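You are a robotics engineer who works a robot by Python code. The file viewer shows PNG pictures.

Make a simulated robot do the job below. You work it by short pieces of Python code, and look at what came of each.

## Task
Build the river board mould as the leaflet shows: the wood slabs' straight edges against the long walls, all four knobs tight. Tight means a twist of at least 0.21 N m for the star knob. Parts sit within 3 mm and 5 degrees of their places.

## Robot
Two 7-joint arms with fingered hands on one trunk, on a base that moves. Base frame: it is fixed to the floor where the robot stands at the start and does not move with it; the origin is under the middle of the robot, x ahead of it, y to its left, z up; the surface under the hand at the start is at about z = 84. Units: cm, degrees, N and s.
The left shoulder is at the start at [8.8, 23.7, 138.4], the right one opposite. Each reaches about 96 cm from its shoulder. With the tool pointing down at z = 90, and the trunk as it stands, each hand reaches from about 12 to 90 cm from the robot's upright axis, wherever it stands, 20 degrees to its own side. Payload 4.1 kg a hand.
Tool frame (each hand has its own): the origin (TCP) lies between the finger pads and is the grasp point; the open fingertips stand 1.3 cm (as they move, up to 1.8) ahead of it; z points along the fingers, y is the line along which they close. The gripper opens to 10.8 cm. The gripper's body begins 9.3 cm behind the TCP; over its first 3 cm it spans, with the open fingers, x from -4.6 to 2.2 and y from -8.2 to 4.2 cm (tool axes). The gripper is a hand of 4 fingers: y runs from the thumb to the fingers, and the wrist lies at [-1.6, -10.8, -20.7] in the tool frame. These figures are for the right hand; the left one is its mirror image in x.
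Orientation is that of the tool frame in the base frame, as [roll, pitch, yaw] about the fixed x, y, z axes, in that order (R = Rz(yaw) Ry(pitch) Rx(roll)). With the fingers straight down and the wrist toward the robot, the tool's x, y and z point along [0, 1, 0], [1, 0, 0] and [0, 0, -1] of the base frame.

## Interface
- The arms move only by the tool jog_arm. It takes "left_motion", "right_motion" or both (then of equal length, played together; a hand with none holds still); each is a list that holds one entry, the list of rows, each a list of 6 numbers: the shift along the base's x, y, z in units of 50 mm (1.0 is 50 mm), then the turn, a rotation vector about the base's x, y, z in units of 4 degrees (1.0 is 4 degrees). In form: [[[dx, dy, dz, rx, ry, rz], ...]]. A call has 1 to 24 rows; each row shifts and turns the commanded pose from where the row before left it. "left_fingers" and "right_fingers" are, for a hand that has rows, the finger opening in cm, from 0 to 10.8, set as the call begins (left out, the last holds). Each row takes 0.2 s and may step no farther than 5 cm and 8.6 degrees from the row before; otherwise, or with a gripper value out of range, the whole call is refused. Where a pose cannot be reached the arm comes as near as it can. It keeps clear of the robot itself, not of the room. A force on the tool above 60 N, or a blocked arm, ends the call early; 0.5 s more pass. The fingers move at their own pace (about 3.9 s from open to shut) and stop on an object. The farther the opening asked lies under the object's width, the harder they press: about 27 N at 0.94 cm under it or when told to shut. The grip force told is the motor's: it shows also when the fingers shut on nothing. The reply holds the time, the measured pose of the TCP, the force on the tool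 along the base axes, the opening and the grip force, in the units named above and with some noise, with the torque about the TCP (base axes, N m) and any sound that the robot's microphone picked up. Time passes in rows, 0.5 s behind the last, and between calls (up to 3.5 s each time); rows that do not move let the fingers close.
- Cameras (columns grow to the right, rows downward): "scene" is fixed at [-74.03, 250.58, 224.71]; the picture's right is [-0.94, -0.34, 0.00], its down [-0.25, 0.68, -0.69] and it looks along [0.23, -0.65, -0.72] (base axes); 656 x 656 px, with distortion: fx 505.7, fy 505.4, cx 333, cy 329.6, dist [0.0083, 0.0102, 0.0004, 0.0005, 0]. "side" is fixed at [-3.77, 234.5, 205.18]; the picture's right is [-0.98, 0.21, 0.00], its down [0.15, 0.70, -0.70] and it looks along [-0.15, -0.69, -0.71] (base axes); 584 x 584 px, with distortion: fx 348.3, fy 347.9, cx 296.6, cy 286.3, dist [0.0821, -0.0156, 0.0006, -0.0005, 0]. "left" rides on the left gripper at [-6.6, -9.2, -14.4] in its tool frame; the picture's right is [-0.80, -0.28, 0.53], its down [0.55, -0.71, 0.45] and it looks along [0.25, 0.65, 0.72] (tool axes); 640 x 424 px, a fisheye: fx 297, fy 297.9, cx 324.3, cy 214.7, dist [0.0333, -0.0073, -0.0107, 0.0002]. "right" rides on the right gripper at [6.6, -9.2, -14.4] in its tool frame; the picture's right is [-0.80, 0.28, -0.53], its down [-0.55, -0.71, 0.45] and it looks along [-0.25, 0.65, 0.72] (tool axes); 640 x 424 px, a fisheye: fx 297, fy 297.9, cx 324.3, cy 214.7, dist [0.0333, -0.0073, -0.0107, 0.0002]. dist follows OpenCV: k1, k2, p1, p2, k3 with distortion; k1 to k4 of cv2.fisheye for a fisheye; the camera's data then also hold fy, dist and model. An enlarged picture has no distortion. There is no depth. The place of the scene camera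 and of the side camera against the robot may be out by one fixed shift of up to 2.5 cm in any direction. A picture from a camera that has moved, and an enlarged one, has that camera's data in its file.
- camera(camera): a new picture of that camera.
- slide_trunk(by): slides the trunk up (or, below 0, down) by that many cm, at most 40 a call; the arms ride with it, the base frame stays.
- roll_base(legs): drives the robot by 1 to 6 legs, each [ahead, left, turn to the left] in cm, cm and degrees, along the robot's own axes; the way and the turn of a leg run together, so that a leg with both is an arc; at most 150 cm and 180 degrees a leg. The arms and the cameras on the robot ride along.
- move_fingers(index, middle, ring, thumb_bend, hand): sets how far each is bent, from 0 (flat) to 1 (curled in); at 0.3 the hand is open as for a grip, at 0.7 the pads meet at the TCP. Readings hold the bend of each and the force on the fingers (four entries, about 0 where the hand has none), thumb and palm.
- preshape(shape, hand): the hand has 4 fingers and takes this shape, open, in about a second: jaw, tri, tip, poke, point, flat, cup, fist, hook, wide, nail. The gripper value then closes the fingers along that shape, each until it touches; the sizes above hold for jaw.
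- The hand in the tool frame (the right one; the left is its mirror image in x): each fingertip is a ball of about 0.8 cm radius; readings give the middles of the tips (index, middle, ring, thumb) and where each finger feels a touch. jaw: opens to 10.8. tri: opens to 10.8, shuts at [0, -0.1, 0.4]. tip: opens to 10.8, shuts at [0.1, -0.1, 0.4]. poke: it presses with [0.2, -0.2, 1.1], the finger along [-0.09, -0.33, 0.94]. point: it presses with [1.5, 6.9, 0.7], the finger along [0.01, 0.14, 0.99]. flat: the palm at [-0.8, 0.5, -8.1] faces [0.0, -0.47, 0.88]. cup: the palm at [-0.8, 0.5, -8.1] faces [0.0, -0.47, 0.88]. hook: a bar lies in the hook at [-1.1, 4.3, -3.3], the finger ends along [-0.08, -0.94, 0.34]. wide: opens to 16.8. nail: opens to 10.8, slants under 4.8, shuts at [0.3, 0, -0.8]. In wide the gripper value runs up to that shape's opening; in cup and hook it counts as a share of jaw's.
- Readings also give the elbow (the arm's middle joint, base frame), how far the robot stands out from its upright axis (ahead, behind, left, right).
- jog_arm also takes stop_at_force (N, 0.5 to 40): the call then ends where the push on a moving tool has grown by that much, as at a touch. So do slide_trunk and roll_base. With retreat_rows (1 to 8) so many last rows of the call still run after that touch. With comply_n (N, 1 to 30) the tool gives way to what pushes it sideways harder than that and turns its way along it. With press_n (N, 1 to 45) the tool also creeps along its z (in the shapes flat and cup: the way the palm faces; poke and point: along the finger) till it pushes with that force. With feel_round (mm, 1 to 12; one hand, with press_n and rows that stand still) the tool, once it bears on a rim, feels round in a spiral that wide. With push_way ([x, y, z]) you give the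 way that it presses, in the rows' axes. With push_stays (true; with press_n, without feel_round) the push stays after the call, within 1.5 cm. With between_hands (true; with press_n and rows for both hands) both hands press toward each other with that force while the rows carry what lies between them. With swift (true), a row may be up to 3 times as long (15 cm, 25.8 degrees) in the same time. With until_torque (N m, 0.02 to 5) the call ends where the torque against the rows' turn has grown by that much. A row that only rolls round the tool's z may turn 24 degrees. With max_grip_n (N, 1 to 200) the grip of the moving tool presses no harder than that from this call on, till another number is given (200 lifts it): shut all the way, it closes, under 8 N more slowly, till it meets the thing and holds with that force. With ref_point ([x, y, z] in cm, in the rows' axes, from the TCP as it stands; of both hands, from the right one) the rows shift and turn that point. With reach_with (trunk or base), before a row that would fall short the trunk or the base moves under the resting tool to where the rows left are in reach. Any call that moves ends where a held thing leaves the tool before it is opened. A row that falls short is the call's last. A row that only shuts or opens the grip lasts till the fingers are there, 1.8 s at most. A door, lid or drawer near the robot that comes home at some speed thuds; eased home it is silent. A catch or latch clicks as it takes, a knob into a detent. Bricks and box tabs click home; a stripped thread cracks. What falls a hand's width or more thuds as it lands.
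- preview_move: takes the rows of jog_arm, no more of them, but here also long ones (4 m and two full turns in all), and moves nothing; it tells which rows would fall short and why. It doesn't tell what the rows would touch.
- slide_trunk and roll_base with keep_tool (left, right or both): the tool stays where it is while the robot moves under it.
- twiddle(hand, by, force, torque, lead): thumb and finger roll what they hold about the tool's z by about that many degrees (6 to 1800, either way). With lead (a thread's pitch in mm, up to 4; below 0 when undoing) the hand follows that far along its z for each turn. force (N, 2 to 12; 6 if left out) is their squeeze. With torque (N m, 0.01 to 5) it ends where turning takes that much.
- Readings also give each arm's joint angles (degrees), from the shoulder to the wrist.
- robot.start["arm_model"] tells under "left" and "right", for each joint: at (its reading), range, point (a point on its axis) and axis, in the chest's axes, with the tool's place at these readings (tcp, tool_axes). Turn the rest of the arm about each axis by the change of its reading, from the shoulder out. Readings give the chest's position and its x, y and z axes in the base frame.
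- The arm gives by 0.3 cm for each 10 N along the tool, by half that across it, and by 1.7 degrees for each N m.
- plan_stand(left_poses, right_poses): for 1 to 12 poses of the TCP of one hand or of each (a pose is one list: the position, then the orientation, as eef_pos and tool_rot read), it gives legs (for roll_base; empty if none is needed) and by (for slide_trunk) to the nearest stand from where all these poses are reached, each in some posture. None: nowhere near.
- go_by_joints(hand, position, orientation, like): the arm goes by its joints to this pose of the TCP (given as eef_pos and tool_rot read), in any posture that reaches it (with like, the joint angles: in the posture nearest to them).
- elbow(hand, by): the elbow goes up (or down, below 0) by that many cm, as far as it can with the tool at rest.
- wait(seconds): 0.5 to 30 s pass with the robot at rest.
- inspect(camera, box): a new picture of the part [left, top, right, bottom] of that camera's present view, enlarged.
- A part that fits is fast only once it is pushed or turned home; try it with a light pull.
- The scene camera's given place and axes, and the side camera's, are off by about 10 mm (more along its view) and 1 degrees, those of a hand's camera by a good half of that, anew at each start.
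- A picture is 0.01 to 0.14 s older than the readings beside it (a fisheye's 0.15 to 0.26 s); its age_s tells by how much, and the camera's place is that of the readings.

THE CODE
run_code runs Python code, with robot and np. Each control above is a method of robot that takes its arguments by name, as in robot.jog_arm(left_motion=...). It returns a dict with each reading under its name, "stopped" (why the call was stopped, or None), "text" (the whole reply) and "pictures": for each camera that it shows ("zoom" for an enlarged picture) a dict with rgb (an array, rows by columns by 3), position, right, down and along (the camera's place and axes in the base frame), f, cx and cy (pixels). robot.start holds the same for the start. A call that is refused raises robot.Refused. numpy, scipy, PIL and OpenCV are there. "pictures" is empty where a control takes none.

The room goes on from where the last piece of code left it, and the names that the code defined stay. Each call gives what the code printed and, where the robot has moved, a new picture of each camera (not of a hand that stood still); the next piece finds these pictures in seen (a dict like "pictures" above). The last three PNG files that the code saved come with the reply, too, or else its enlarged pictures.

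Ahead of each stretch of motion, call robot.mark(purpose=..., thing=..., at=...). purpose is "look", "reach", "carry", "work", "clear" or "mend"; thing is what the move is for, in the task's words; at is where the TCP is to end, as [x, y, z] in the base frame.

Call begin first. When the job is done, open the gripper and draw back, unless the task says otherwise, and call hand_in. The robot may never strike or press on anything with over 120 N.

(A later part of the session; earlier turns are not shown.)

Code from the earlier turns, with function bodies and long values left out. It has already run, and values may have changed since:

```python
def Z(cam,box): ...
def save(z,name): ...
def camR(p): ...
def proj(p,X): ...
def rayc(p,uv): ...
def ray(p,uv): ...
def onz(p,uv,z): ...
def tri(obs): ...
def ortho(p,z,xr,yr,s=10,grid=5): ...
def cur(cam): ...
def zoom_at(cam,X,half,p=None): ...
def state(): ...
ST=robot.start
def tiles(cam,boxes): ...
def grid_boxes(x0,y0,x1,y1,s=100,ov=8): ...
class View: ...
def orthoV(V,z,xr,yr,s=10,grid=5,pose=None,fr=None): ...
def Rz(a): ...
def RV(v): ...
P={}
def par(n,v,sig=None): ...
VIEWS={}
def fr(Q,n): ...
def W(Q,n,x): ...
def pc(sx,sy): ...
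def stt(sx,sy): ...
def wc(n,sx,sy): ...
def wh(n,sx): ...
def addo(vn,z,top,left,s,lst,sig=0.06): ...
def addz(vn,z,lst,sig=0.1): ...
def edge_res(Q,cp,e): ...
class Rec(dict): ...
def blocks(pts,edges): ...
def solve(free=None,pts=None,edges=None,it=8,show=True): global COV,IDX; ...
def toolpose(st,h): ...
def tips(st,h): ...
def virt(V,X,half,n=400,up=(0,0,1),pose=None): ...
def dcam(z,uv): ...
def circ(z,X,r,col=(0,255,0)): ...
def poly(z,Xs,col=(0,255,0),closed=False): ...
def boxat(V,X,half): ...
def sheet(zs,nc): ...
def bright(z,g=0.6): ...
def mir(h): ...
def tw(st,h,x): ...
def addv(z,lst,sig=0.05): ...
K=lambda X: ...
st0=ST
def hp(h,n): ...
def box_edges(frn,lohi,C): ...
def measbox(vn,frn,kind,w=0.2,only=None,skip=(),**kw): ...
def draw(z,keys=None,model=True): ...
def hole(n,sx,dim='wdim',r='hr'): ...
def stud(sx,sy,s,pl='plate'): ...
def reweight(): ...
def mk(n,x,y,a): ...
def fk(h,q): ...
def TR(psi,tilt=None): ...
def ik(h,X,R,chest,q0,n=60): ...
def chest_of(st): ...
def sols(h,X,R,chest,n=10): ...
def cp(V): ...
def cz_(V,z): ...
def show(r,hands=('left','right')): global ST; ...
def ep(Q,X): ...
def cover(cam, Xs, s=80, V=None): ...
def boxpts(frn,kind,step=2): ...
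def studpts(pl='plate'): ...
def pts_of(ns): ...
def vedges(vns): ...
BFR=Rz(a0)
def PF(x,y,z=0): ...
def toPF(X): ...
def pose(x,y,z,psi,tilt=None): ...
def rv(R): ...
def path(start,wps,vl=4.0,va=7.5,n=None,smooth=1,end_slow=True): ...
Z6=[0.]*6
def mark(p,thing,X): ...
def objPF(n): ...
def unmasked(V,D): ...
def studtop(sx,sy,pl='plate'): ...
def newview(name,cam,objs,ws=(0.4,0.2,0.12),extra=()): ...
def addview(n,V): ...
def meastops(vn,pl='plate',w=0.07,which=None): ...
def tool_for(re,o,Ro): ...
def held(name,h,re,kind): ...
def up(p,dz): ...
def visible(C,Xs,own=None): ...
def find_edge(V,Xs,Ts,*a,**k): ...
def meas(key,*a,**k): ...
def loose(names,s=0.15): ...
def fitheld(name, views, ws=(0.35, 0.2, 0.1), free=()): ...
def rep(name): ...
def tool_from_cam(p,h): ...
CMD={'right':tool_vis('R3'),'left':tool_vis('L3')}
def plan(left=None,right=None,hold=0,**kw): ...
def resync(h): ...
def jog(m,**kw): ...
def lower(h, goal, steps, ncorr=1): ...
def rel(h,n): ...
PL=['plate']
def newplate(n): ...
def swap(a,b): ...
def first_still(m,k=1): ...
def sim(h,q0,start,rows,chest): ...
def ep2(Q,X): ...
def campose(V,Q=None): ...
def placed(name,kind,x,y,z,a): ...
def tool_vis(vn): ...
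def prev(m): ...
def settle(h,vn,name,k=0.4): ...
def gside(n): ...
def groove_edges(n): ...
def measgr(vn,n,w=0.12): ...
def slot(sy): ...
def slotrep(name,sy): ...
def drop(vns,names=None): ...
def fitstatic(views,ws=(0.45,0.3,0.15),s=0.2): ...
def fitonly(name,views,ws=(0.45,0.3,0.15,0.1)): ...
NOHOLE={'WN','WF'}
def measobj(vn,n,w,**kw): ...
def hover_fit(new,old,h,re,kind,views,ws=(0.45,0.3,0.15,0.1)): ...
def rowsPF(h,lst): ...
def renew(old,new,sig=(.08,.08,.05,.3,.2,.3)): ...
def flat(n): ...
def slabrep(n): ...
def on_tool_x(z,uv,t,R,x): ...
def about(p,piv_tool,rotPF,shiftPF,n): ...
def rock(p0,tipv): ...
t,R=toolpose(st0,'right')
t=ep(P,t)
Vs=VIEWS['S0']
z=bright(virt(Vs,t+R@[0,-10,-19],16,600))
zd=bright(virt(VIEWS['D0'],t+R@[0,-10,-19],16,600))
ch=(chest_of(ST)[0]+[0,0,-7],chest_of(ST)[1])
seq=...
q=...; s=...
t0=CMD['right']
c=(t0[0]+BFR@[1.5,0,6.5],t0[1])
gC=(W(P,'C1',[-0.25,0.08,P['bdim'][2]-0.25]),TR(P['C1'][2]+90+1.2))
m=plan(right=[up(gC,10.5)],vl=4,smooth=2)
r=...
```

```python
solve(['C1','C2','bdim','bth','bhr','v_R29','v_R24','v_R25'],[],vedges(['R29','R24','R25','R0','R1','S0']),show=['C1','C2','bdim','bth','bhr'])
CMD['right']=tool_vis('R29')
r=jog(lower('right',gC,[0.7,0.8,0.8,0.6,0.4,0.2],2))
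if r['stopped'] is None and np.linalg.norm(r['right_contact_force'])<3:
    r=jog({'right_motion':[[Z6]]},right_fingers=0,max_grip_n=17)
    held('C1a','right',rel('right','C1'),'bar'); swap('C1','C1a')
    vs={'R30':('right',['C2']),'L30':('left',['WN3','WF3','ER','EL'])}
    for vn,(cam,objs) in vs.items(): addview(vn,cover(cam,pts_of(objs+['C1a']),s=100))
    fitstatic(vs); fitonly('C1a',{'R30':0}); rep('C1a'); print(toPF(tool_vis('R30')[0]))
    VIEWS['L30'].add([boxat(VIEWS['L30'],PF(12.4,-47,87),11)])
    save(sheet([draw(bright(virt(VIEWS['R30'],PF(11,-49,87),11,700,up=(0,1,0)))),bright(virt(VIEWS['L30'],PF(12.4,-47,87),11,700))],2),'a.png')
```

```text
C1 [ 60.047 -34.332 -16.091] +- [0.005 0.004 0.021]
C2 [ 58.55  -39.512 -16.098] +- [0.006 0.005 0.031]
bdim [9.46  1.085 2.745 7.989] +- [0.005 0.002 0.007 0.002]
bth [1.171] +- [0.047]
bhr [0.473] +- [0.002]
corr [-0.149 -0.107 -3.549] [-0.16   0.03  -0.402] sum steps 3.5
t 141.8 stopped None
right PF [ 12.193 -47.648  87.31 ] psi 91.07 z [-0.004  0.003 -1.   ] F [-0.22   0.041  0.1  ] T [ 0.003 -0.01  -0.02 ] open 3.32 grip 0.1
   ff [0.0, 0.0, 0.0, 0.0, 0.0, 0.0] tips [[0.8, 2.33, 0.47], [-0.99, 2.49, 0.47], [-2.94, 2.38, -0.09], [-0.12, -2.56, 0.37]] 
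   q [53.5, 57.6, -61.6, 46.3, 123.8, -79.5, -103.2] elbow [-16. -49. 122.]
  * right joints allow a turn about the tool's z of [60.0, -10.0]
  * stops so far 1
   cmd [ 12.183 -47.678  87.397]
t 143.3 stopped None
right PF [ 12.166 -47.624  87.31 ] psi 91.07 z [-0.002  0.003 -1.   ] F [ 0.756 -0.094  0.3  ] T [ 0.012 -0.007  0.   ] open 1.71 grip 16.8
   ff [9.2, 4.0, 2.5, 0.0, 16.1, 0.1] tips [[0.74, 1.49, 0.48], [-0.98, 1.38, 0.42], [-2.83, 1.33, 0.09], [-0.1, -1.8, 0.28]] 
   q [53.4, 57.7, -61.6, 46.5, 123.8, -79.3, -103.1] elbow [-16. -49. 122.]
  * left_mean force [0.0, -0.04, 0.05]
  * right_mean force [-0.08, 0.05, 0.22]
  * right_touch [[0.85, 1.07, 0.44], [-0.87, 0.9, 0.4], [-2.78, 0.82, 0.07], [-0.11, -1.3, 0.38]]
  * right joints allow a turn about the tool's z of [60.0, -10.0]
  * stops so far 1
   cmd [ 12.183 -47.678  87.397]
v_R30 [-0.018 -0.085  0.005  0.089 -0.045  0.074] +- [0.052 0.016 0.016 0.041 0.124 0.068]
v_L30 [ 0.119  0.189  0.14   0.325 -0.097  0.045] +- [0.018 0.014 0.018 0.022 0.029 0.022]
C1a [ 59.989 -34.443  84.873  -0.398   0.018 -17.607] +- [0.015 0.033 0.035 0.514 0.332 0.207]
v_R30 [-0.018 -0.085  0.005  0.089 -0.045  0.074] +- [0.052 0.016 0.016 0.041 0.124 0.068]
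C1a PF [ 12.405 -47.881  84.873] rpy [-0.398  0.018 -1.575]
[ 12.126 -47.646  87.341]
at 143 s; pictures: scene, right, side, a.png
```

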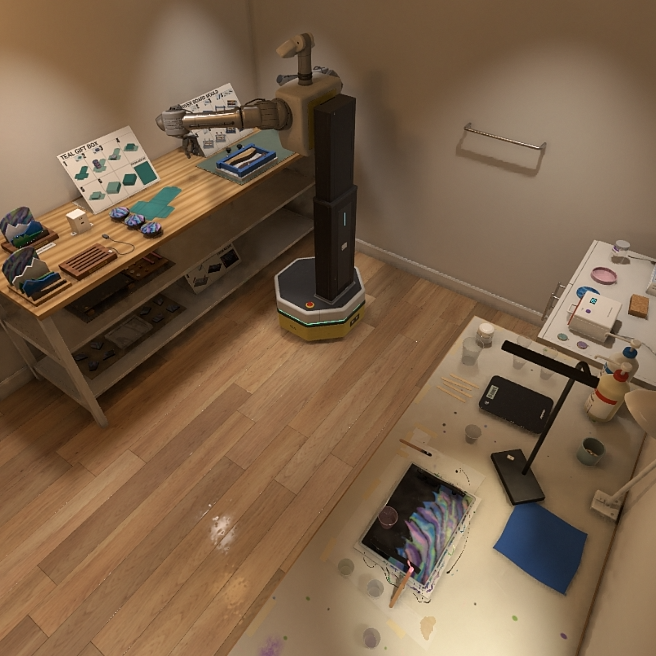

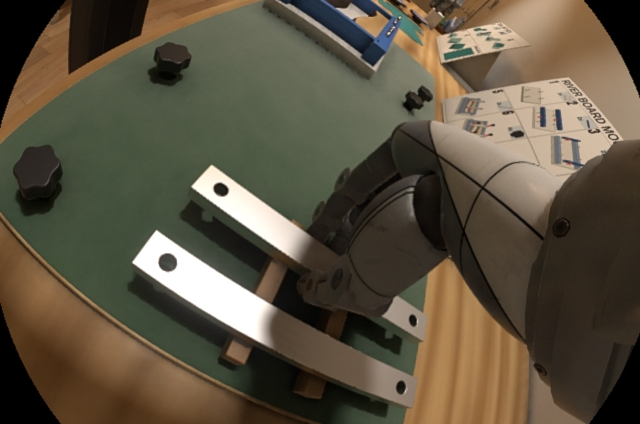

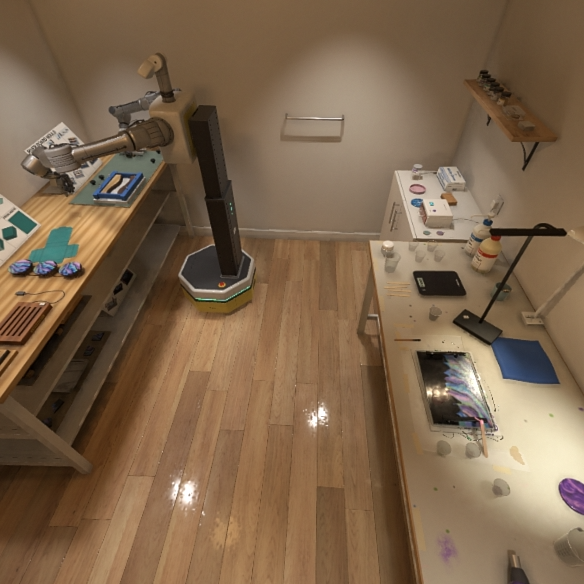

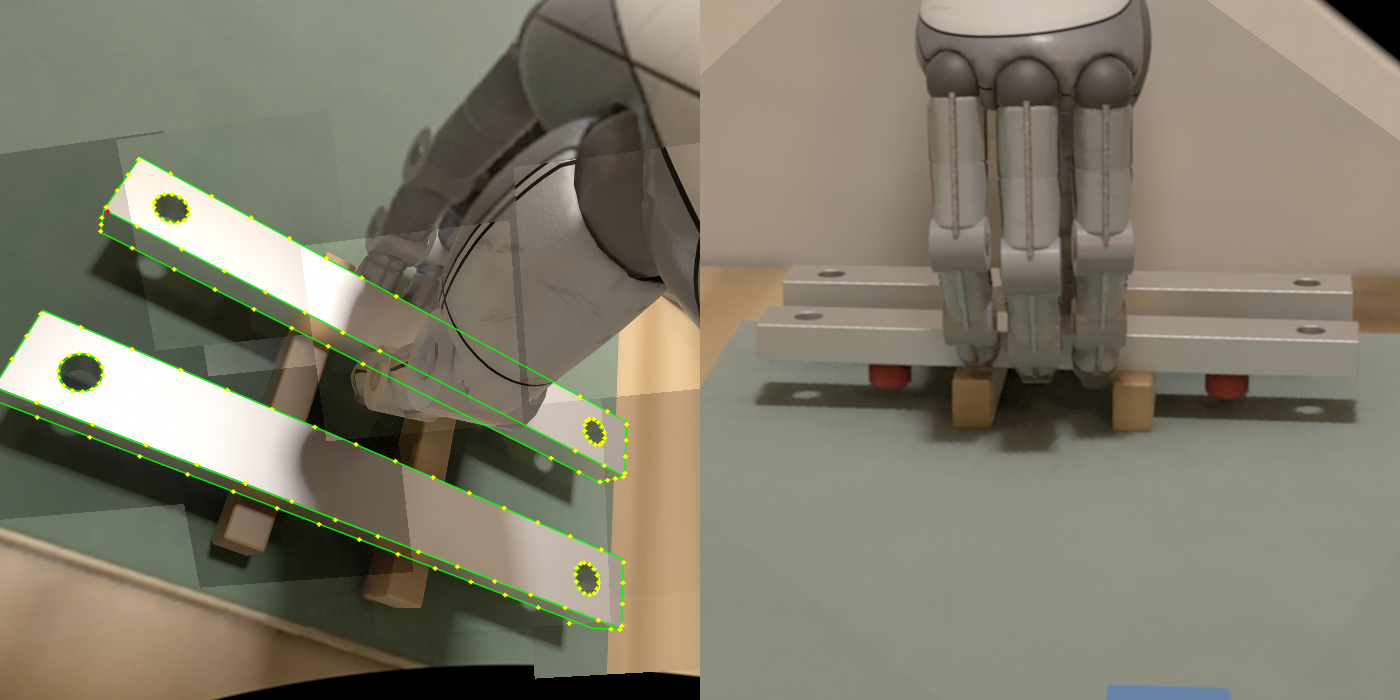

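```python
reC=settle('right','R30','C1a',0.5)
ZB=90.19-(P['bdim'][2]-P['bth'][0])
def bargoal(sy): o=W(P,PL[0],[0,sy*P['stud'][1],0]); o[2]=ZB; return o,Rz(P[PL[0]][2])
goal=tool_for(reC,*bargoal(1)); t0=CMD['right']
m=plan(right=[up(t0,4),(t0[0]+BFR@[-1,4,8.5],t0[1]),up(goal,6.3),up(goal,3.3)],vl=[2,3,3.8,1.3],smooth=1,hold=1)
def barrep(n,sy,flip=1):
    rep(n)
    for sx in (1,-1): print('end',sx,'hole bottom minus stud top',(W(P,n,[flip*sx*P['bdim'][3],0,P['bdim'][2]-P['bth'][0]])-studtop(sx,sy,PL[0])(P)[0])@BFR)
if len(m['right_motion'][0])<=24 and prev(m):
    mark('carry','clamp bar',goal[0]); r=jog(m)
    vs={'R31':('right',['plate4','WN3','WF3']),'L31':('left',['plate4','WN3','WF3'])}
    hover_fit('C1b','C1a','right',reC,'bar',vs,ws=(0.5,0.35,0.2,0.1)); barrep('C1b',1)
    save(sheet([draw(bright(virt(VIEWS['R31'],PF(0,6,92),12,750,up=(0,1,0)))),draw(bright(virt(VIEWS['L31'],PF(0,6,92),12,750)))],2),'a.png')
```

```text
vis-cmd [-0.056  0.032 -0.056] [ 0.316  0.179 -0.073]
right rows 22 q [ 67.  38. -82. 114.  73. -43.  -5.] elbow end [ -8. -37. 122.] min y -53.5 min z 122 err 0.0
every row is in reach
t 149.0 stopped None
right PF [-0.3   6.55 94.41] psi 92.47 z [ 0.001  0.007 -1.   ] F [-0.632  0.026 -1.8  ] T [0.021 0.037 0.04 ] open 1.55 grip 17.0
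   ff [9.0, 4.5, 2.2, 0.0, 15.7, 0.1] tips [[0.89, 1.44, 0.5], [-0.93, 1.5, 0.41], [-2.78, 1.4, 0.03], [-0.1, -1.8, 0.28]] 
   q [67.9, 39.4, -83.0, 115.4, 72.0, -42.4, -2.8] elbow [ -8. -37. 122.]
  * right_touch [[1.04, 1.05, 0.51], [-0.87, 0.97, 0.44], [-2.72, 0.76, -0.01], [-0.03, -1.3, 0.36]]
  * right joints allow a turn about the tool's z of [110.0, -180.0]
  * stops so far 1
   cmd [-0.325  6.713 94.386]
v_R31 [ 0.067 -0.09   0.224 -0.148 -0.155  0.252] +- [0.037 0.031 0.02  0.066 0.088 0.06 ]
v_L31 [ 0.071  0.087  0.018  0.269 -0.063  0.041] +- [0.02  0.022 0.02  0.034 0.033 0.032]
C1b [ 63.137  21.244  91.993   0.016  -1.089 -15.955] +- [0.008 0.017 0.008 0.304 0.052 0.057]
v_R31 [-0.001 -0.075  0.192 -0.084 -0.013  0.174] +- [0.028 0.027 0.014 0.059 0.063 0.053]
v_L31 [ 0.052  0.107  0.019  0.289 -0.031  0.025] +- [0.019 0.022 0.019 0.033 0.032 0.03 ]
C1b PF [ 0.051  6.509 91.993] rpy [ 0.016 -1.089  0.077]
end 1 hole bottom minus stud top [0.061 0.021 1.184]
end -1 hole bottom minus stud top [ 0.06  -0.01   0.881]
at 149 s; pictures: scene, right, side, a.png
```

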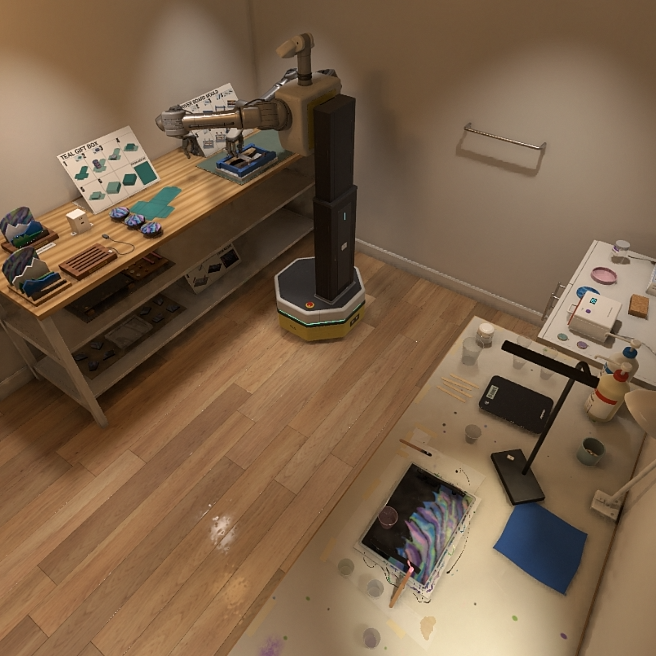

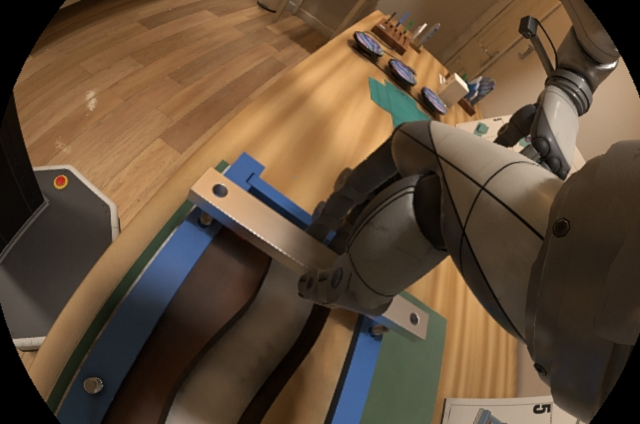

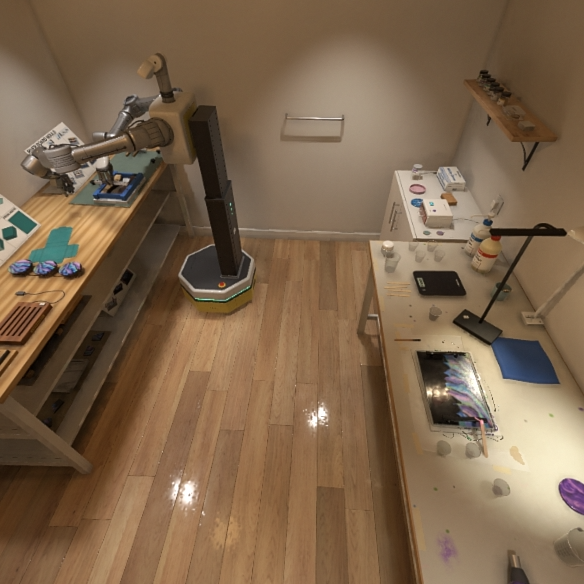

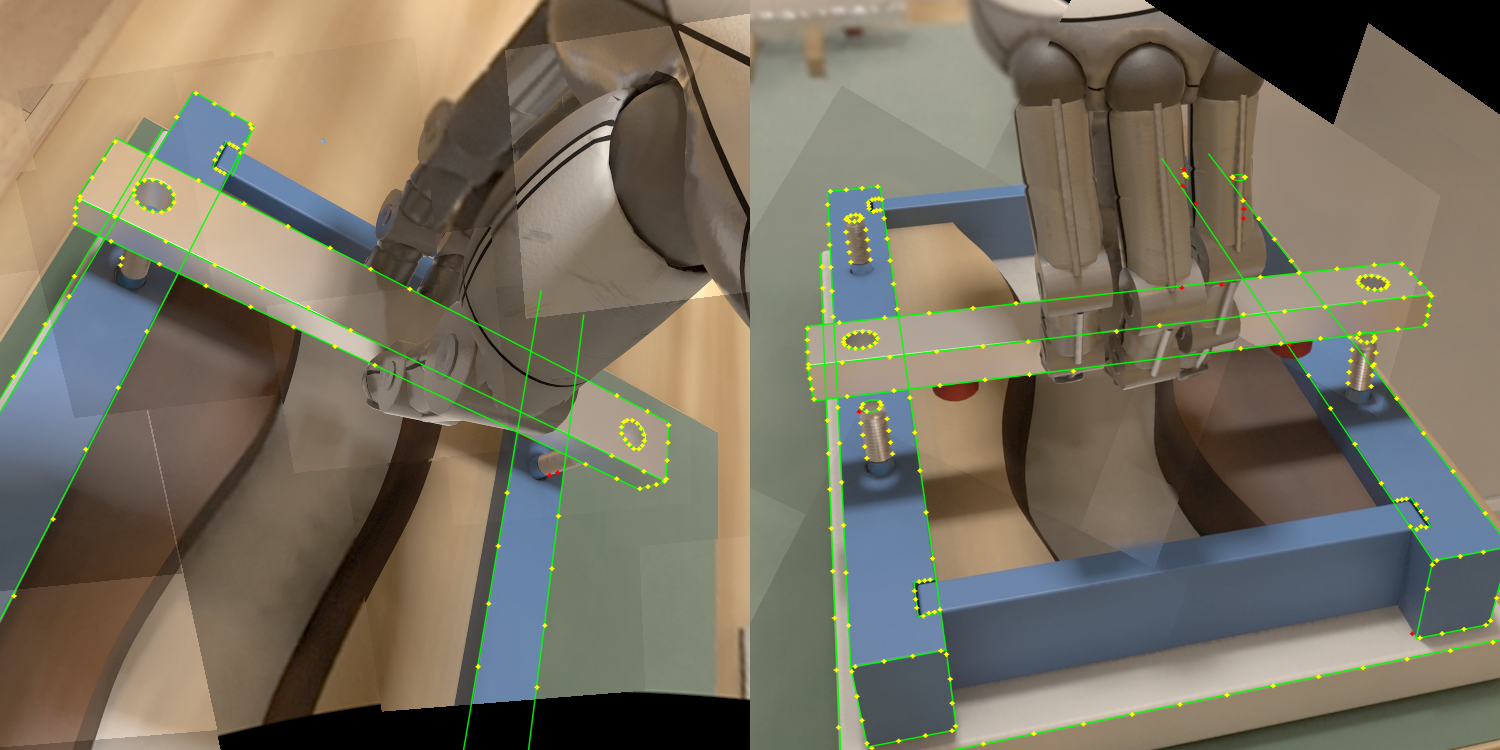

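```python
reC=settle('right','R31','C1b',0.2)
goal=tool_for(reC,*bargoal(1))
m=lower('right',goal,[0.3,0.3,0.25,0.2,0.2,0.25,0.45,0.45,0.35,0.3,0.2,0.15,0.1],2)
r=jog(m,stop_at_force=5)
```

```text
vis-cmd [ 0.08  -0.027  0.089] [-0.191 -0.109 -0.231]
corr [-0.043 -0.005 -3.372] [-0.055  1.067 -0.159] sum steps 3.5
t 152.0 stopped stopped in row 12 (right hand): the force on the tool changed by as much as was asked; the commanded pose now lies on the row's line, as far along as the tool got
right PF [-0.449  6.486 91.37 ] psi 92.47 z [-0.021  0.006 -1.   ] F [0.521 0.358 0.5  ] T [-0.006  0.019  0.   ] open 1.54 grip 17.1
   ff [10.2, 4.5, 2.2, 0.1, 16.2, 0.0] tips [[0.89, 1.44, 0.5], [-0.93, 1.5, 0.41], [-2.78, 1.4, 0.03], [-0.1, -1.8, 0.28]] 
   q [65.6, 37.8, -84.2, 112.2, 72.0, -41.1, -5.1] elbow [ -8. -37. 120.]
  * right_touch [[1.01, 1.01, 0.5], [-0.85, 0.88, 0.38], [-2.66, 0.81, 0.05], [-0.06, -1.31, 0.26]]
  * right joints allow a turn about the tool's z of [110.0, -180.0]
  * stops so far 1
  * stopped in row 12 (right hand) the force on the tool changed by as much as was asked; the commanded pose now lies on the row's line, as far along as the tool got
   cmd [-0.287  6.682 90.975]
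   resync [-0.403  6.524 91.385]
at 152 s; pictures: scene, right, side
```

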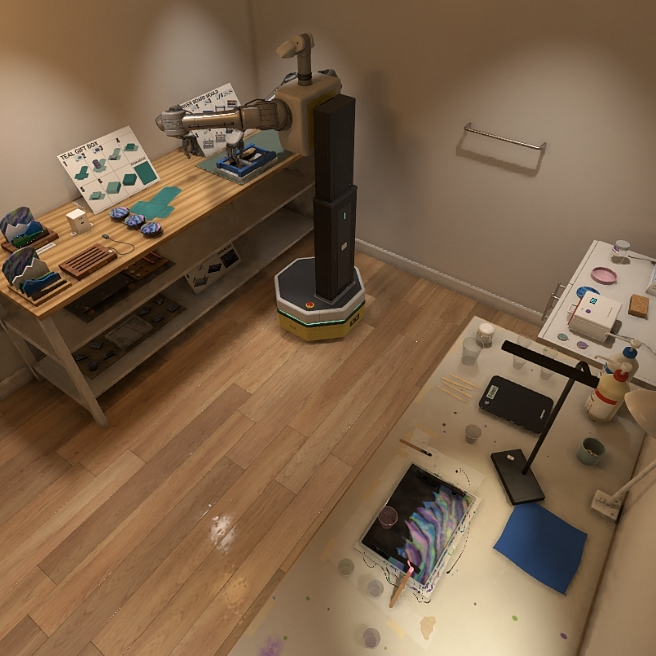

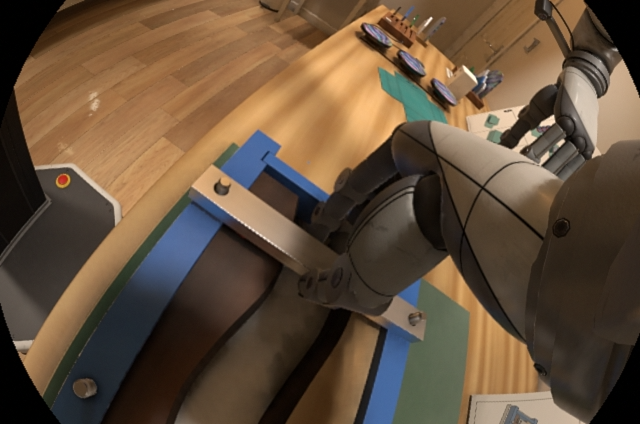

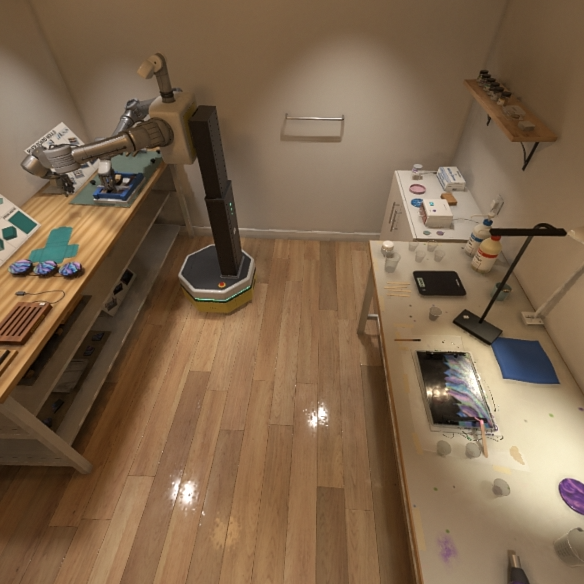

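```python
NOHOLE.add('C1c')
vs={'R32':('right',['plate4','WN3','WF3']),'L32':('left',['plate4','WN3','WF3'])}
hover_fit('C1c','C1b','right',reC,'bar',vs,ws=(0.3,0.2,0.1)); barrep('C1c',1)
V=VIEWS['L32']; out=[]
for x in (7,-7):
    V.add([boxat(V,PF(x,7,90.3),3.2)]); out.append(bright(virt(V,PF(x,7,90.3),3.2,600)))
V=VIEWS['R32']; out.append(bright(virt(V,PF(-7,6,90.3),3.2,600)))
save(sheet(out,3),'a.png')
z=virt(VIEWS['L30'],PF(12.4,-47,87),11,700)
for uv in ((189,389),(527,399),(527,375)):
    d=ray(z,uv)@BFR; c=toPF(z['position']); print([c+d*(yy-c[1])/d[1] for yy in (-47.4,-46.7)])
```

```text
v_R32 [-0.055  0.012  0.232 -0.143  0.185  0.129] +- [0.039 0.024 0.015 0.066 0.102 0.044]
v_L32 [ 0.056  0.129  0.053  0.282 -0.048 -0.004] +- [0.021 0.024 0.021 0.037 0.035 0.032]
C1c [ 62.974  21.214  88.866  -0.198   1.414 -16.026] +- [0.009 0.016 0.008 0.327 0.064 0.062]
v_R32 [-0.076  0.028  0.198 -0.106  0.231  0.121] +- [0.037 0.023 0.013 0.065 0.097 0.044]
v_L32 [ 0.049  0.137  0.05   0.288 -0.036 -0.009] +- [0.021 0.024 0.02  0.036 0.035 0.031]
C1c PF [-0.097  6.436 88.866] rpy [-0.198  1.414  0.006]
end 1 hole bottom minus stud top [-0.019 -0.056 -2.291]
end -1 hole bottom minus stud top [-0.018 -0.068 -1.897]
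[array([ 17.567, -47.4  ,  85.473]), array([ 17.476, -46.7  ,  85.7  ])]
[array([  6.818, -47.4  ,  85.371]), array([  6.82 , -46.7  ,  85.599])]
[array([  6.834, -47.4  ,  86.167]), array([  6.835, -46.7  ,  86.388])]
at 152 s; pictures: a.png
```

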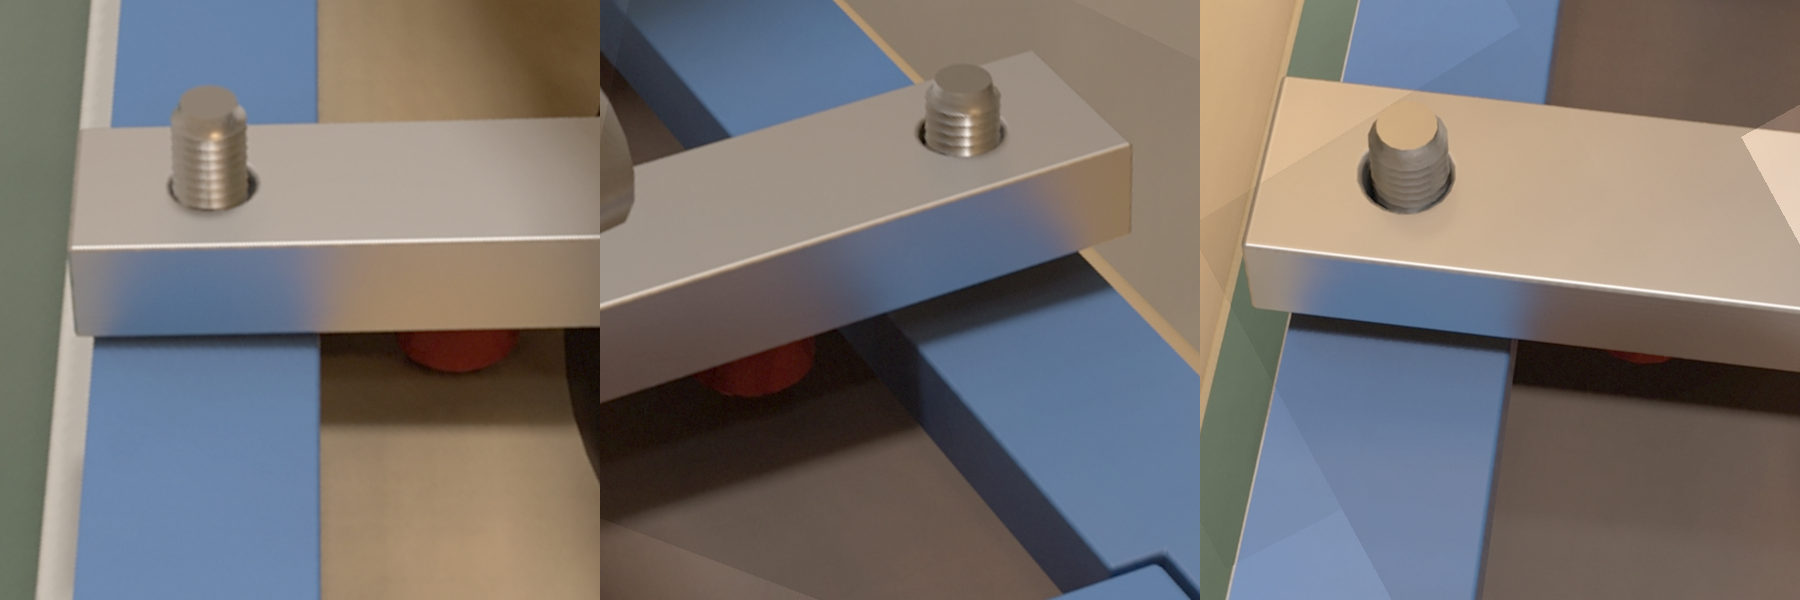

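```python
reC=settle('right','R32','C1c',0.0)
m=rowsPF('right',[(0.03,0.09,0.02),(0,0,-0.08,0,-0.5,0),(0,0,-0.12,0,-0.5,0),(0,0,-0.12,0,-0.3,0),(0,0,-0.08)])
r=jog(m,stop_at_force=8)
NOHOLE.add('C1d')
vs={'R33':('right',['plate4','WN3','WF3']),'L33':('left',['plate4','WN3','WF3'])}
hover_fit('C1d','C1c','right',reC,'bar',vs,ws=(0.3,0.2,0.1)); barrep('C1d',1)
V=VIEWS['L33']; out=[]
for x in (7,-7): out.append(bright(virt(V,PF(x,7,90.3),3.2,500)))
save(sheet(out,2),'a.png')
```

```text
vis-cmd [ 0.088  0.13  -0.104] [ 0.134 -0.148 -0.171]
t 153.5 stopped None
right PF [-0.383  6.62  90.99 ] psi 92.57 z [-0.002  0.012 -1.   ] F [ 0.028 -0.096  1.6  ] T [0.01  0.003 0.04 ] open 1.59 grip 16.5
   ff [9.4, 4.9, 2.6, 0.1, 16.6, 0.0] tips [[0.79, 1.46, 0.41], [-0.93, 1.5, 0.41], [-2.78, 1.4, 0.03], [-0.1, -1.8, 0.28]] 
   q [64.9, 37.8, -84.4, 112.6, 69.6, -40.8, -4.4] elbow [ -9. -36. 120.]
  * right_touch [[0.75, 0.99, 0.54], [-0.97, 0.91, 0.45], [-2.71, 0.92, 0.02], [-0.12, -1.19, 0.32]]
  * right joints allow a turn about the tool's z of [110.0, -180.0]
  * stops so far 1
   cmd [-0.285  6.744 90.902]
v_R33 [-0.047 -0.036  0.173 -0.044  0.239  0.017] +- [0.026 0.022 0.013 0.062 0.069 0.042]
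v_L33 [ 0.049  0.077  0.026  0.282 -0.056  0.044] +- [0.021 0.022 0.02  0.034 0.034 0.03 ]
C1d [ 63.041  21.291  88.632   0.13   -0.054 -15.902] +- [0.009 0.016 0.008 0.329 0.062 0.06 ]
v_R33 [-0.063 -0.036  0.157 -0.041  0.28   0.015] +- [0.025 0.022 0.012 0.061 0.065 0.041]
v_L33 [ 0.052  0.082  0.032  0.289 -0.056  0.037] +- [0.021 0.022 0.02  0.034 0.034 0.03 ]
C1d PF [-0.054  6.528 88.632] rpy [ 0.13  -0.054  0.13 ]
end 1 hole bottom minus stud top [-0.014  0.044 -2.321]
end -1 hole bottom minus stud top [-0.018 -0.002 -2.336]
at 153 s; pictures: scene, side, a.png
```

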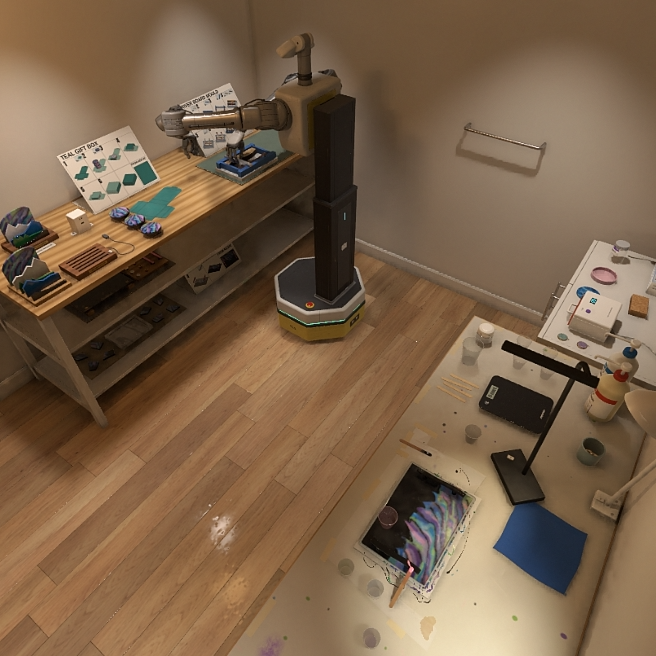

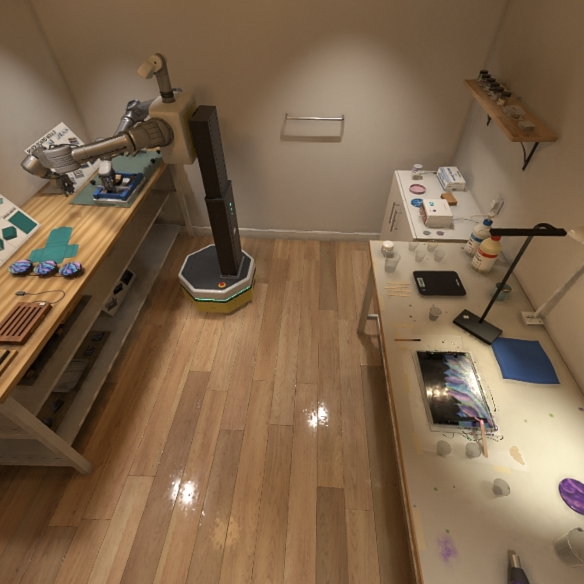

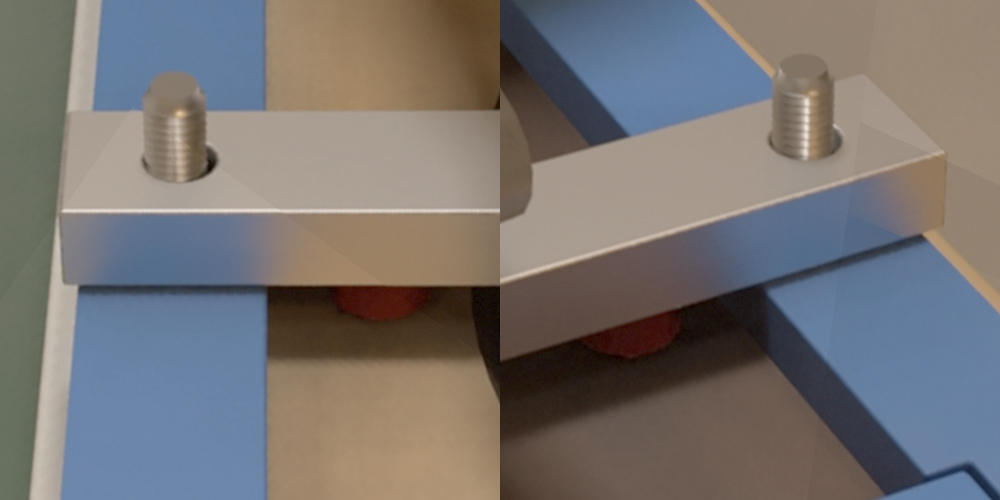

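```python
CMD['right']=tool_vis('R33'); t0=CMD['right']
c=pose(0,4,97,78)
mark('clear','clamp bar',c[0])
r=jog(first_still(plan(right=[up(t0,3),c],vl=[1.8,3],smooth=0)),right_fingers=3.3)
gC=(W(P,'C2',[0.25,-0.1,P['bdim'][2]-0.25]),TR(P['C2'][2]-90+2))
m=plan(right=[up(gC,8),up(gC,3.3)],vl=[4,2.5],va=8.2,smooth=1)
if r['stopped'] is None and len(m['right_motion'][0])<=24 and prev(m):
    mark('reach','clamp bar',gC[0]); r=jog(m); print(r['stands out'])
    vs={'R34':('right',['C2'])}
    for vn,(cam,objs) in vs.items(): addview(vn,cover(cam,pts_of(objs),s=100))
    fitstatic(vs); print(toPF(tool_vis('R34')[0]),toPF(gC[0]))
    save(sheet([draw(bright(virt(VIEWS['R34'],PF(12,-53,87),11,600,up=(0,-1,0))))],1),'a.png')
```

```text
t 156.1 stopped None
right PF [ 0.018  3.811 96.91 ] psi 78.07 z [-0.004 -0.003 -1.   ] F [ 0.36  -1.249  0.5  ] T [-0.026  0.055  0.01 ] open 3.47 grip 0.0
   ff [0.0, 0.0, 0.0, 0.0, 0.0, 0.0] tips [[0.78, 2.42, 0.38], [-0.84, 2.4, 0.38], [-2.84, 2.38, -0.03], [-0.17, -2.53, 0.32]] 
   q [63.9, 44.0, -79.1, 122.3, 58.4, -47.9, 17.8] elbow [-10. -40. 122.]
  * right joints allow a turn about the tool's z of [90.0, -200.0]
  * stops so far 1
   cmd [-0.  4. 97.]
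right rows 24 q [ 38.  58. -50.  84.  36. -96. 119.] elbow end [-22. -51. 116.] min y -53.9 min z 116 err 0.0
every row is in reach
t 161.9 stopped None
right PF [ 12.438 -53.206  90.34 ] psi -87.93 z [-0.     0.009 -1.   ] F [-0.125  0.796 -0.5  ] T [ 0.015 -0.016 -0.02 ] open 3.47 grip 0.0
   ff [0.0, 0.0, 0.0, 0.1, 0.1, 0.1] tips [[0.78, 2.42, 0.38], [-0.84, 2.4, 0.38], [-2.84, 2.38, -0.03], [-0.17, -2.53, 0.32]] 
   q [37.8, 58.7, -50.2, 85.4, 36.6, -95.5, 119.3] elbow [-22. -51. 116.]
  * right joints allow a turn about the tool's z of [70.0, -90.0]
  * stops so far 1
   cmd [ 12.672 -53.25   90.649]
[71.5, 28.9, 58.2, 61.5]
v_R34 [ 0.087  0.07  -0.084 -0.078  0.056  0.024] +- [0.074 0.064 0.03  0.166 0.176 0.073]
[ 12.428 -53.256  90.468] [ 12.672 -53.25   87.349]
at 162 s; pictures: scene, right, side, a.png
```

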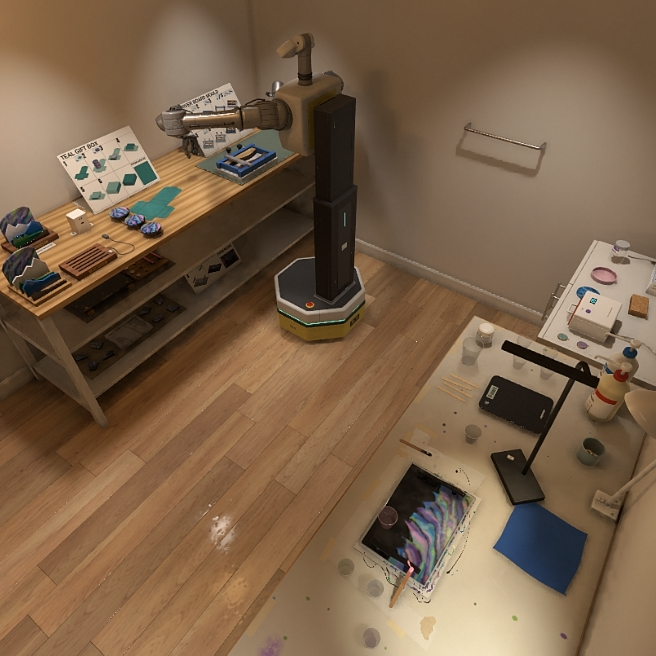

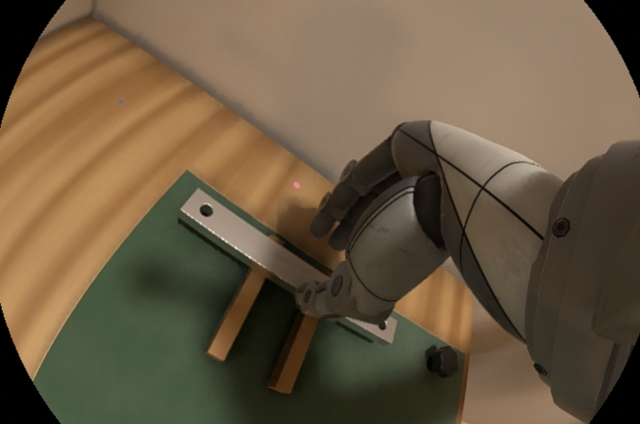

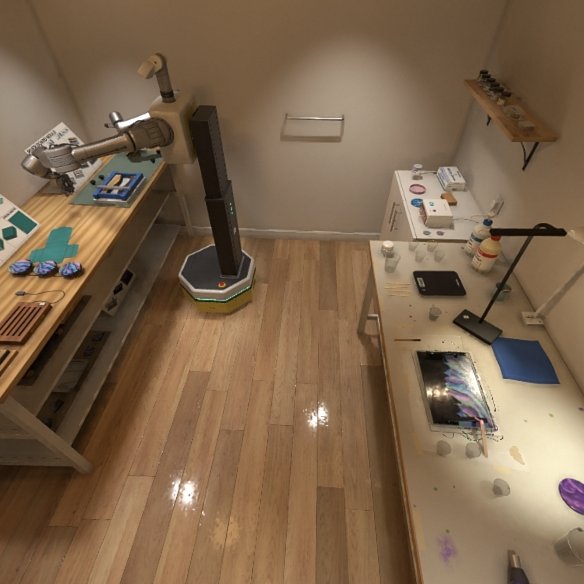

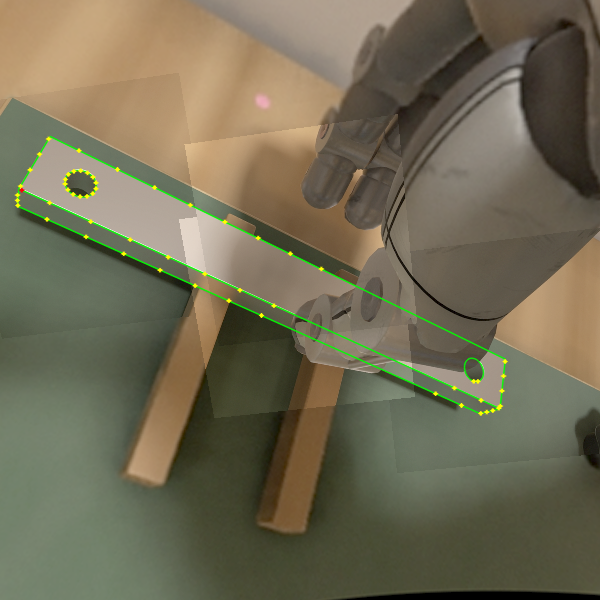

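```python
CMD['right']=(tool_vis('R34')[0],CMD['right'][1])
r=jog(lower('right',(gC[0]-BFR@[0.08,0,0],gC[1]),[0.6,0.7,0.7,0.55,0.35,0.15],2))
if r['stopped'] is None and np.linalg.norm(r['right_contact_force'])<3:
    r=jog({'right_motion':[[Z6]]},right_fingers=0,max_grip_n=17)
    held('C2a','right',rel('right','C2'),'bar'); swap('C2','C2a')
    addview('R35',cover('right',pts_of(['C2a']),s=100)); fitonly('C2a',{'R35':0}); rep('C2a')
    save(draw(bright(virt(VIEWS['R35'],PF(12,-53,87),11,500,up=(0,-1,0)))),'a.png')
    reC=settle('right','R35','C2a',0.5)
    o,Ro=bargoal(-1); goal=tool_for(reC,o,Ro@Rz(180)); t0=CMD['right']
    m1=plan(right=[up(t0,3.5),pose(12,-50,95.5,-75),pose(6,-28,97,8),up(goal,6.0),up(goal,3.3)],vl=[1.8,3,3.8,3.8,1.3],va=8,smooth=1,hold=1)
    rows=m1['right_motion'][0]; print(len(rows))
    o=sim('right',ST['right_joint angles'],CMD['right'],rows,chest_of(ST)); print([round(t[1][1]) for t in o],o[-1])
```

```text
corr [ 0.163  0.006 -3.119] [-0.  0.  0.] sum steps 3.05
t 163.3 stopped None
right PF [ 12.816 -53.327  87.37 ] psi -87.93 z [-0.002  0.009 -1.   ] F [ 0.772 -1.235  0.1  ] T [ 0.01   0.003 -0.02 ] open 3.47 grip 0.0
   ff [0.1, 0.0, 0.0, 0.1, 0.0, 0.0] tips [[0.78, 2.42, 0.38], [-0.84, 2.4, 0.38], [-2.84, 2.38, -0.03], [-0.17, -2.53, 0.32]] 
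   q [37.2, 56.2, -51.4, 81.1, 34.9, -92.3, 119.1] elbow [-22. -50. 115.]
  * right joints allow a turn about the tool's z of [60.0, -90.0]
  * stops so far 1
   cmd [ 12.592 -53.25   87.418]
t 165.2 stopped None
right PF [ 12.828 -53.333  87.38 ] psi -87.93 z [-0.     0.009 -1.   ] F [-0.028  0.096 -1.5  ] T [0.016 0.015 0.01 ] open 1.74 grip 16.4
   ff [8.3, 4.6, 2.1, 0.0, 14.7, 0.1] tips [[0.87, 1.45, 0.34], [-0.98, 1.46, 0.38], [-2.8, 1.28, 0.06], [-0.17, -1.85, 0.28]] 
   q [37.1, 56.2, -51.4, 81.1, 34.8, -92.3, 119.2] elbow [-22. -50. 115.]
  * left_mean force [0.12, -0.03, -0.09]
  * right_mean force [-0.17, -0.12, -0.02]
  * right_touch [[0.83, 1.03, 0.36], [-0.94, 0.96, 0.44], [-2.79, 0.74, -0.06], [-0.12, -1.33, 0.32]]
  * right joints allow a turn about the tool's z of [60.0, -90.0]
  * stops so far 1
   cmd [ 12.592 -53.25   87.418]
C2a [ 58.661 -39.771  84.824   0.26    0.021 -18.331] +- [0.041 0.05  0.048 0.522 0.313 0.211]
v_R35 [-0.  0. -0. -0. -0. -0.] +- [0.035 0.035 0.035 0.05  0.05  0.05 ]
C2a PF [ 12.6   -53.369  84.824] rpy [ 0.26   0.021 -2.299]
vis-cmd [ 0.287 -0.31   0.01 ] [0.527 0.056 0.075]
30
[-50, -51, -52, -53, -53, -54, -55, -55, -55, -56, -56, -56, -56, -56, -56, -56, -56, -56, -55, -55, -54, -53, -52, -51, -49, -47, -47, -46, -46, -46] (array([ 63.044,  55.422, -78.929, 120.432,  85.393, -43.393, -22.274]), array([-13.262, -46.305, 124.363]), np.float64(0.0029077138713093876))
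at 165 s; pictures: scene, right, side, a.png
```

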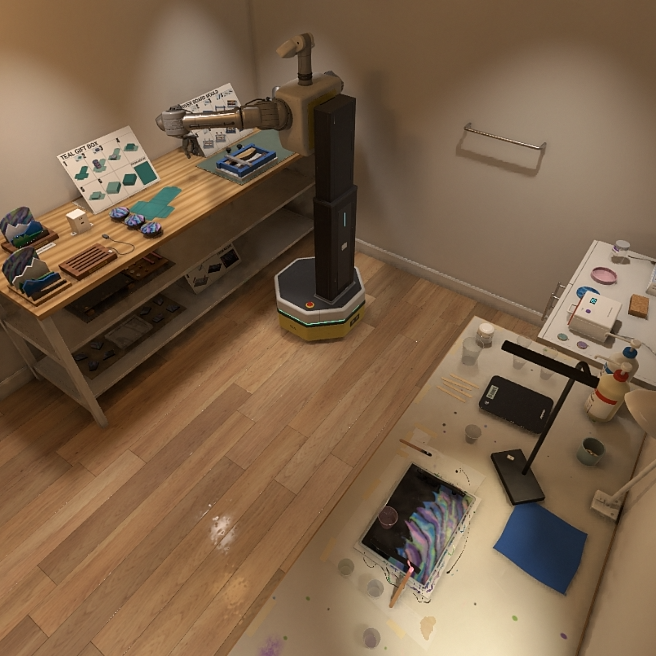

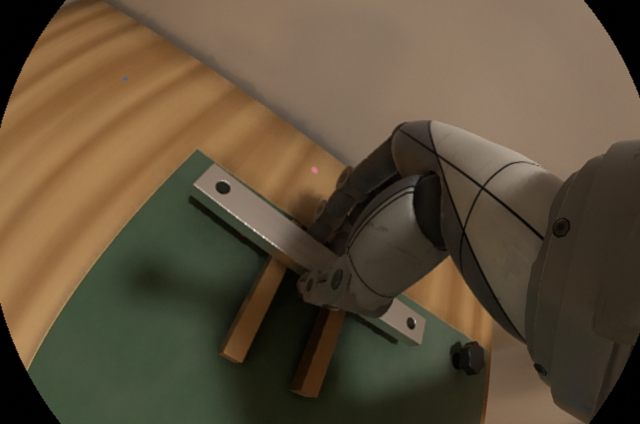

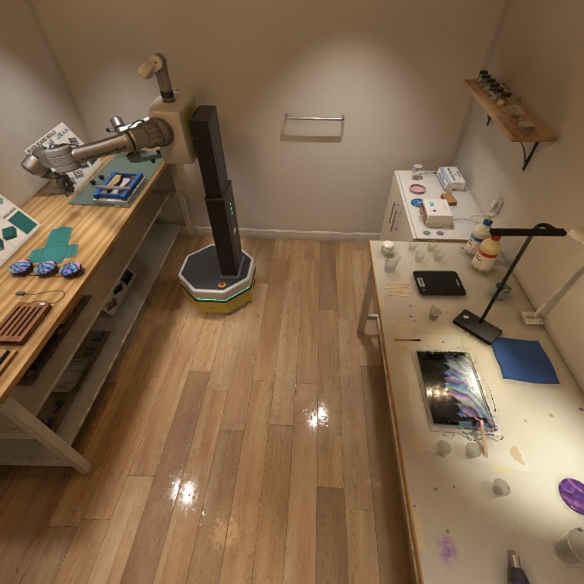

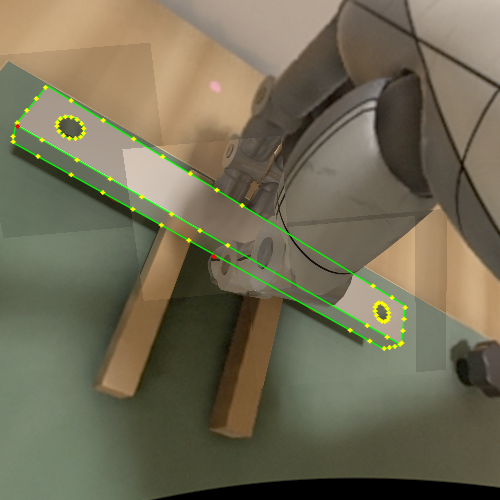

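```python
mark('carry','clamp bar',goal[0])
m=plan(right=[up(t0,3.2),pose(12.5,-46,95.5,-70)],vl=[1.7,3.6],va=8,smooth=1)
if prev(m):
    r=jog(m)
    m=plan(right=[pose(9,-22,97,0),up(goal,6.0),up(goal,3.3)],vl=[3.8,3.8,1.3],va=8.3,smooth=1,hold=1)
    if r['stopped'] is None and len(m['right_motion'][0])<=24 and prev(m):
        r=jog(m)
        vs={'R36':('right',['plate4','WN3','WF3','C1d']),'L36':('left',['plate4','WN3','WF3','C1d'])}
        hover_fit('C2b','C2a','right',reC,'bar',vs,ws=(0.6,0.35,0.2,0.1)); barrep('C2b',-1,-1)
        save(sheet([draw(bright(virt(VIEWS['R36'],PF(0,-6,92),12,750,up=(0,1,0)))),draw(bright(virt(VIEWS['L36'],PF(0,-6,92),12,750)))],2),'a.png')
```

```text
right rows 6 q [ 39.  62. -51. 101.  35. -97. 112.] elbow end [-23. -52. 118.] min y -52.3 min z 115 err 0.0
every row is in reach
t 167.0 stopped None
right PF [ 12.607 -45.791  95.41 ] psi -69.93 z [-0.003  0.003 -1.   ] F [-0.042  0.508 -1.7  ] T [-0.004 -0.022  0.   ] open 1.67 grip 17.5
   ff [7.8, 4.7, 1.7, 0.1, 14.2, 0.1] tips [[0.87, 1.45, 0.34], [-0.98, 1.46, 0.38], [-2.8, 1.28, 0.06], [-0.17, -1.85, 0.28]] 
   q [38.7, 61.9, -50.6, 101.7, 35.0, -97.6, 112.5] elbow [-23. -52. 118.]
  * right_touch [[0.91, 1.01, 0.48], [-1.01, 0.94, 0.42], [-2.79, 0.71, -0.02], [-0.14, -1.27, 0.31]]
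  * right joints allow a turn about the tool's z of [70.0, -90.0]
  * stops so far 1
   cmd [ 12.5 -46.   95.5]
right rows 24 q [ 65.  56. -81. 121.  86. -42. -22.] elbow end [-13. -46. 125.] min y -52.9 min z 118 err 0.0
every row is in reach
t 172.3 stopped None
right PF [-0.482 -5.926 94.5  ] psi 94.47 z [-0.003 -0.007 -1.   ] F [ 0.7    0.098 -1.2  ] T [-0.012  0.007  0.04 ] open 1.68 grip 17.6
   ff [7.3, 5.2, 1.8, 0.0, 14.3, 0.0] tips [[0.93, 1.41, 0.45], [-0.95, 1.39, 0.41], [-2.73, 1.33, 0.01], [-0.17, -1.85, 0.28]] 
   q [65.0, 55.7, -81.7, 121.4, 84.6, -41.5, -20.7] elbow [-13. -46. 126.]
  * right_touch [[0.96, 0.98, 0.42], [-0.91, 0.82, 0.31], [-2.65, 0.73, 0.02], [-0.1, -1.35, 0.28]]
  * right joints allow a turn about the tool's z of [160.0, -180.0]
  * stops so far 1
   cmd [-0.332 -6.312 94.521]
v_R36 [-0.013  0.05   0.187  0.071 -0.047  0.23 ] +- [0.043 0.022 0.008 0.042 0.095 0.048]
v_L36 [ 0.031  0.114  0.09   0.22  -0.024 -0.042] +- [0.028 0.022 0.019 0.038 0.047 0.025]
C2b [ 59.505   9.186  91.877   0.041  -0.33  164.956] +- [0.008 0.015 0.009 0.281 0.047 0.056]
v_R36 [-0.061  0.021  0.173  0.021  0.066  0.168] +- [0.038 0.019 0.007 0.038 0.084 0.043]
v_L36 [-0.003  0.098  0.089  0.183  0.037 -0.039] +- [0.026 0.022 0.019 0.037 0.044 0.025]
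C2b PF [-0.109 -6.083 91.877] rpy [   0.041   -0.33  -179.012]
end 1 hole bottom minus stud top [-0.052  0.542  0.871]
end -1 hole bottom minus stud top [-0.053  0.256  0.963]
at 172 s; pictures: scene, right, side, a.png
```

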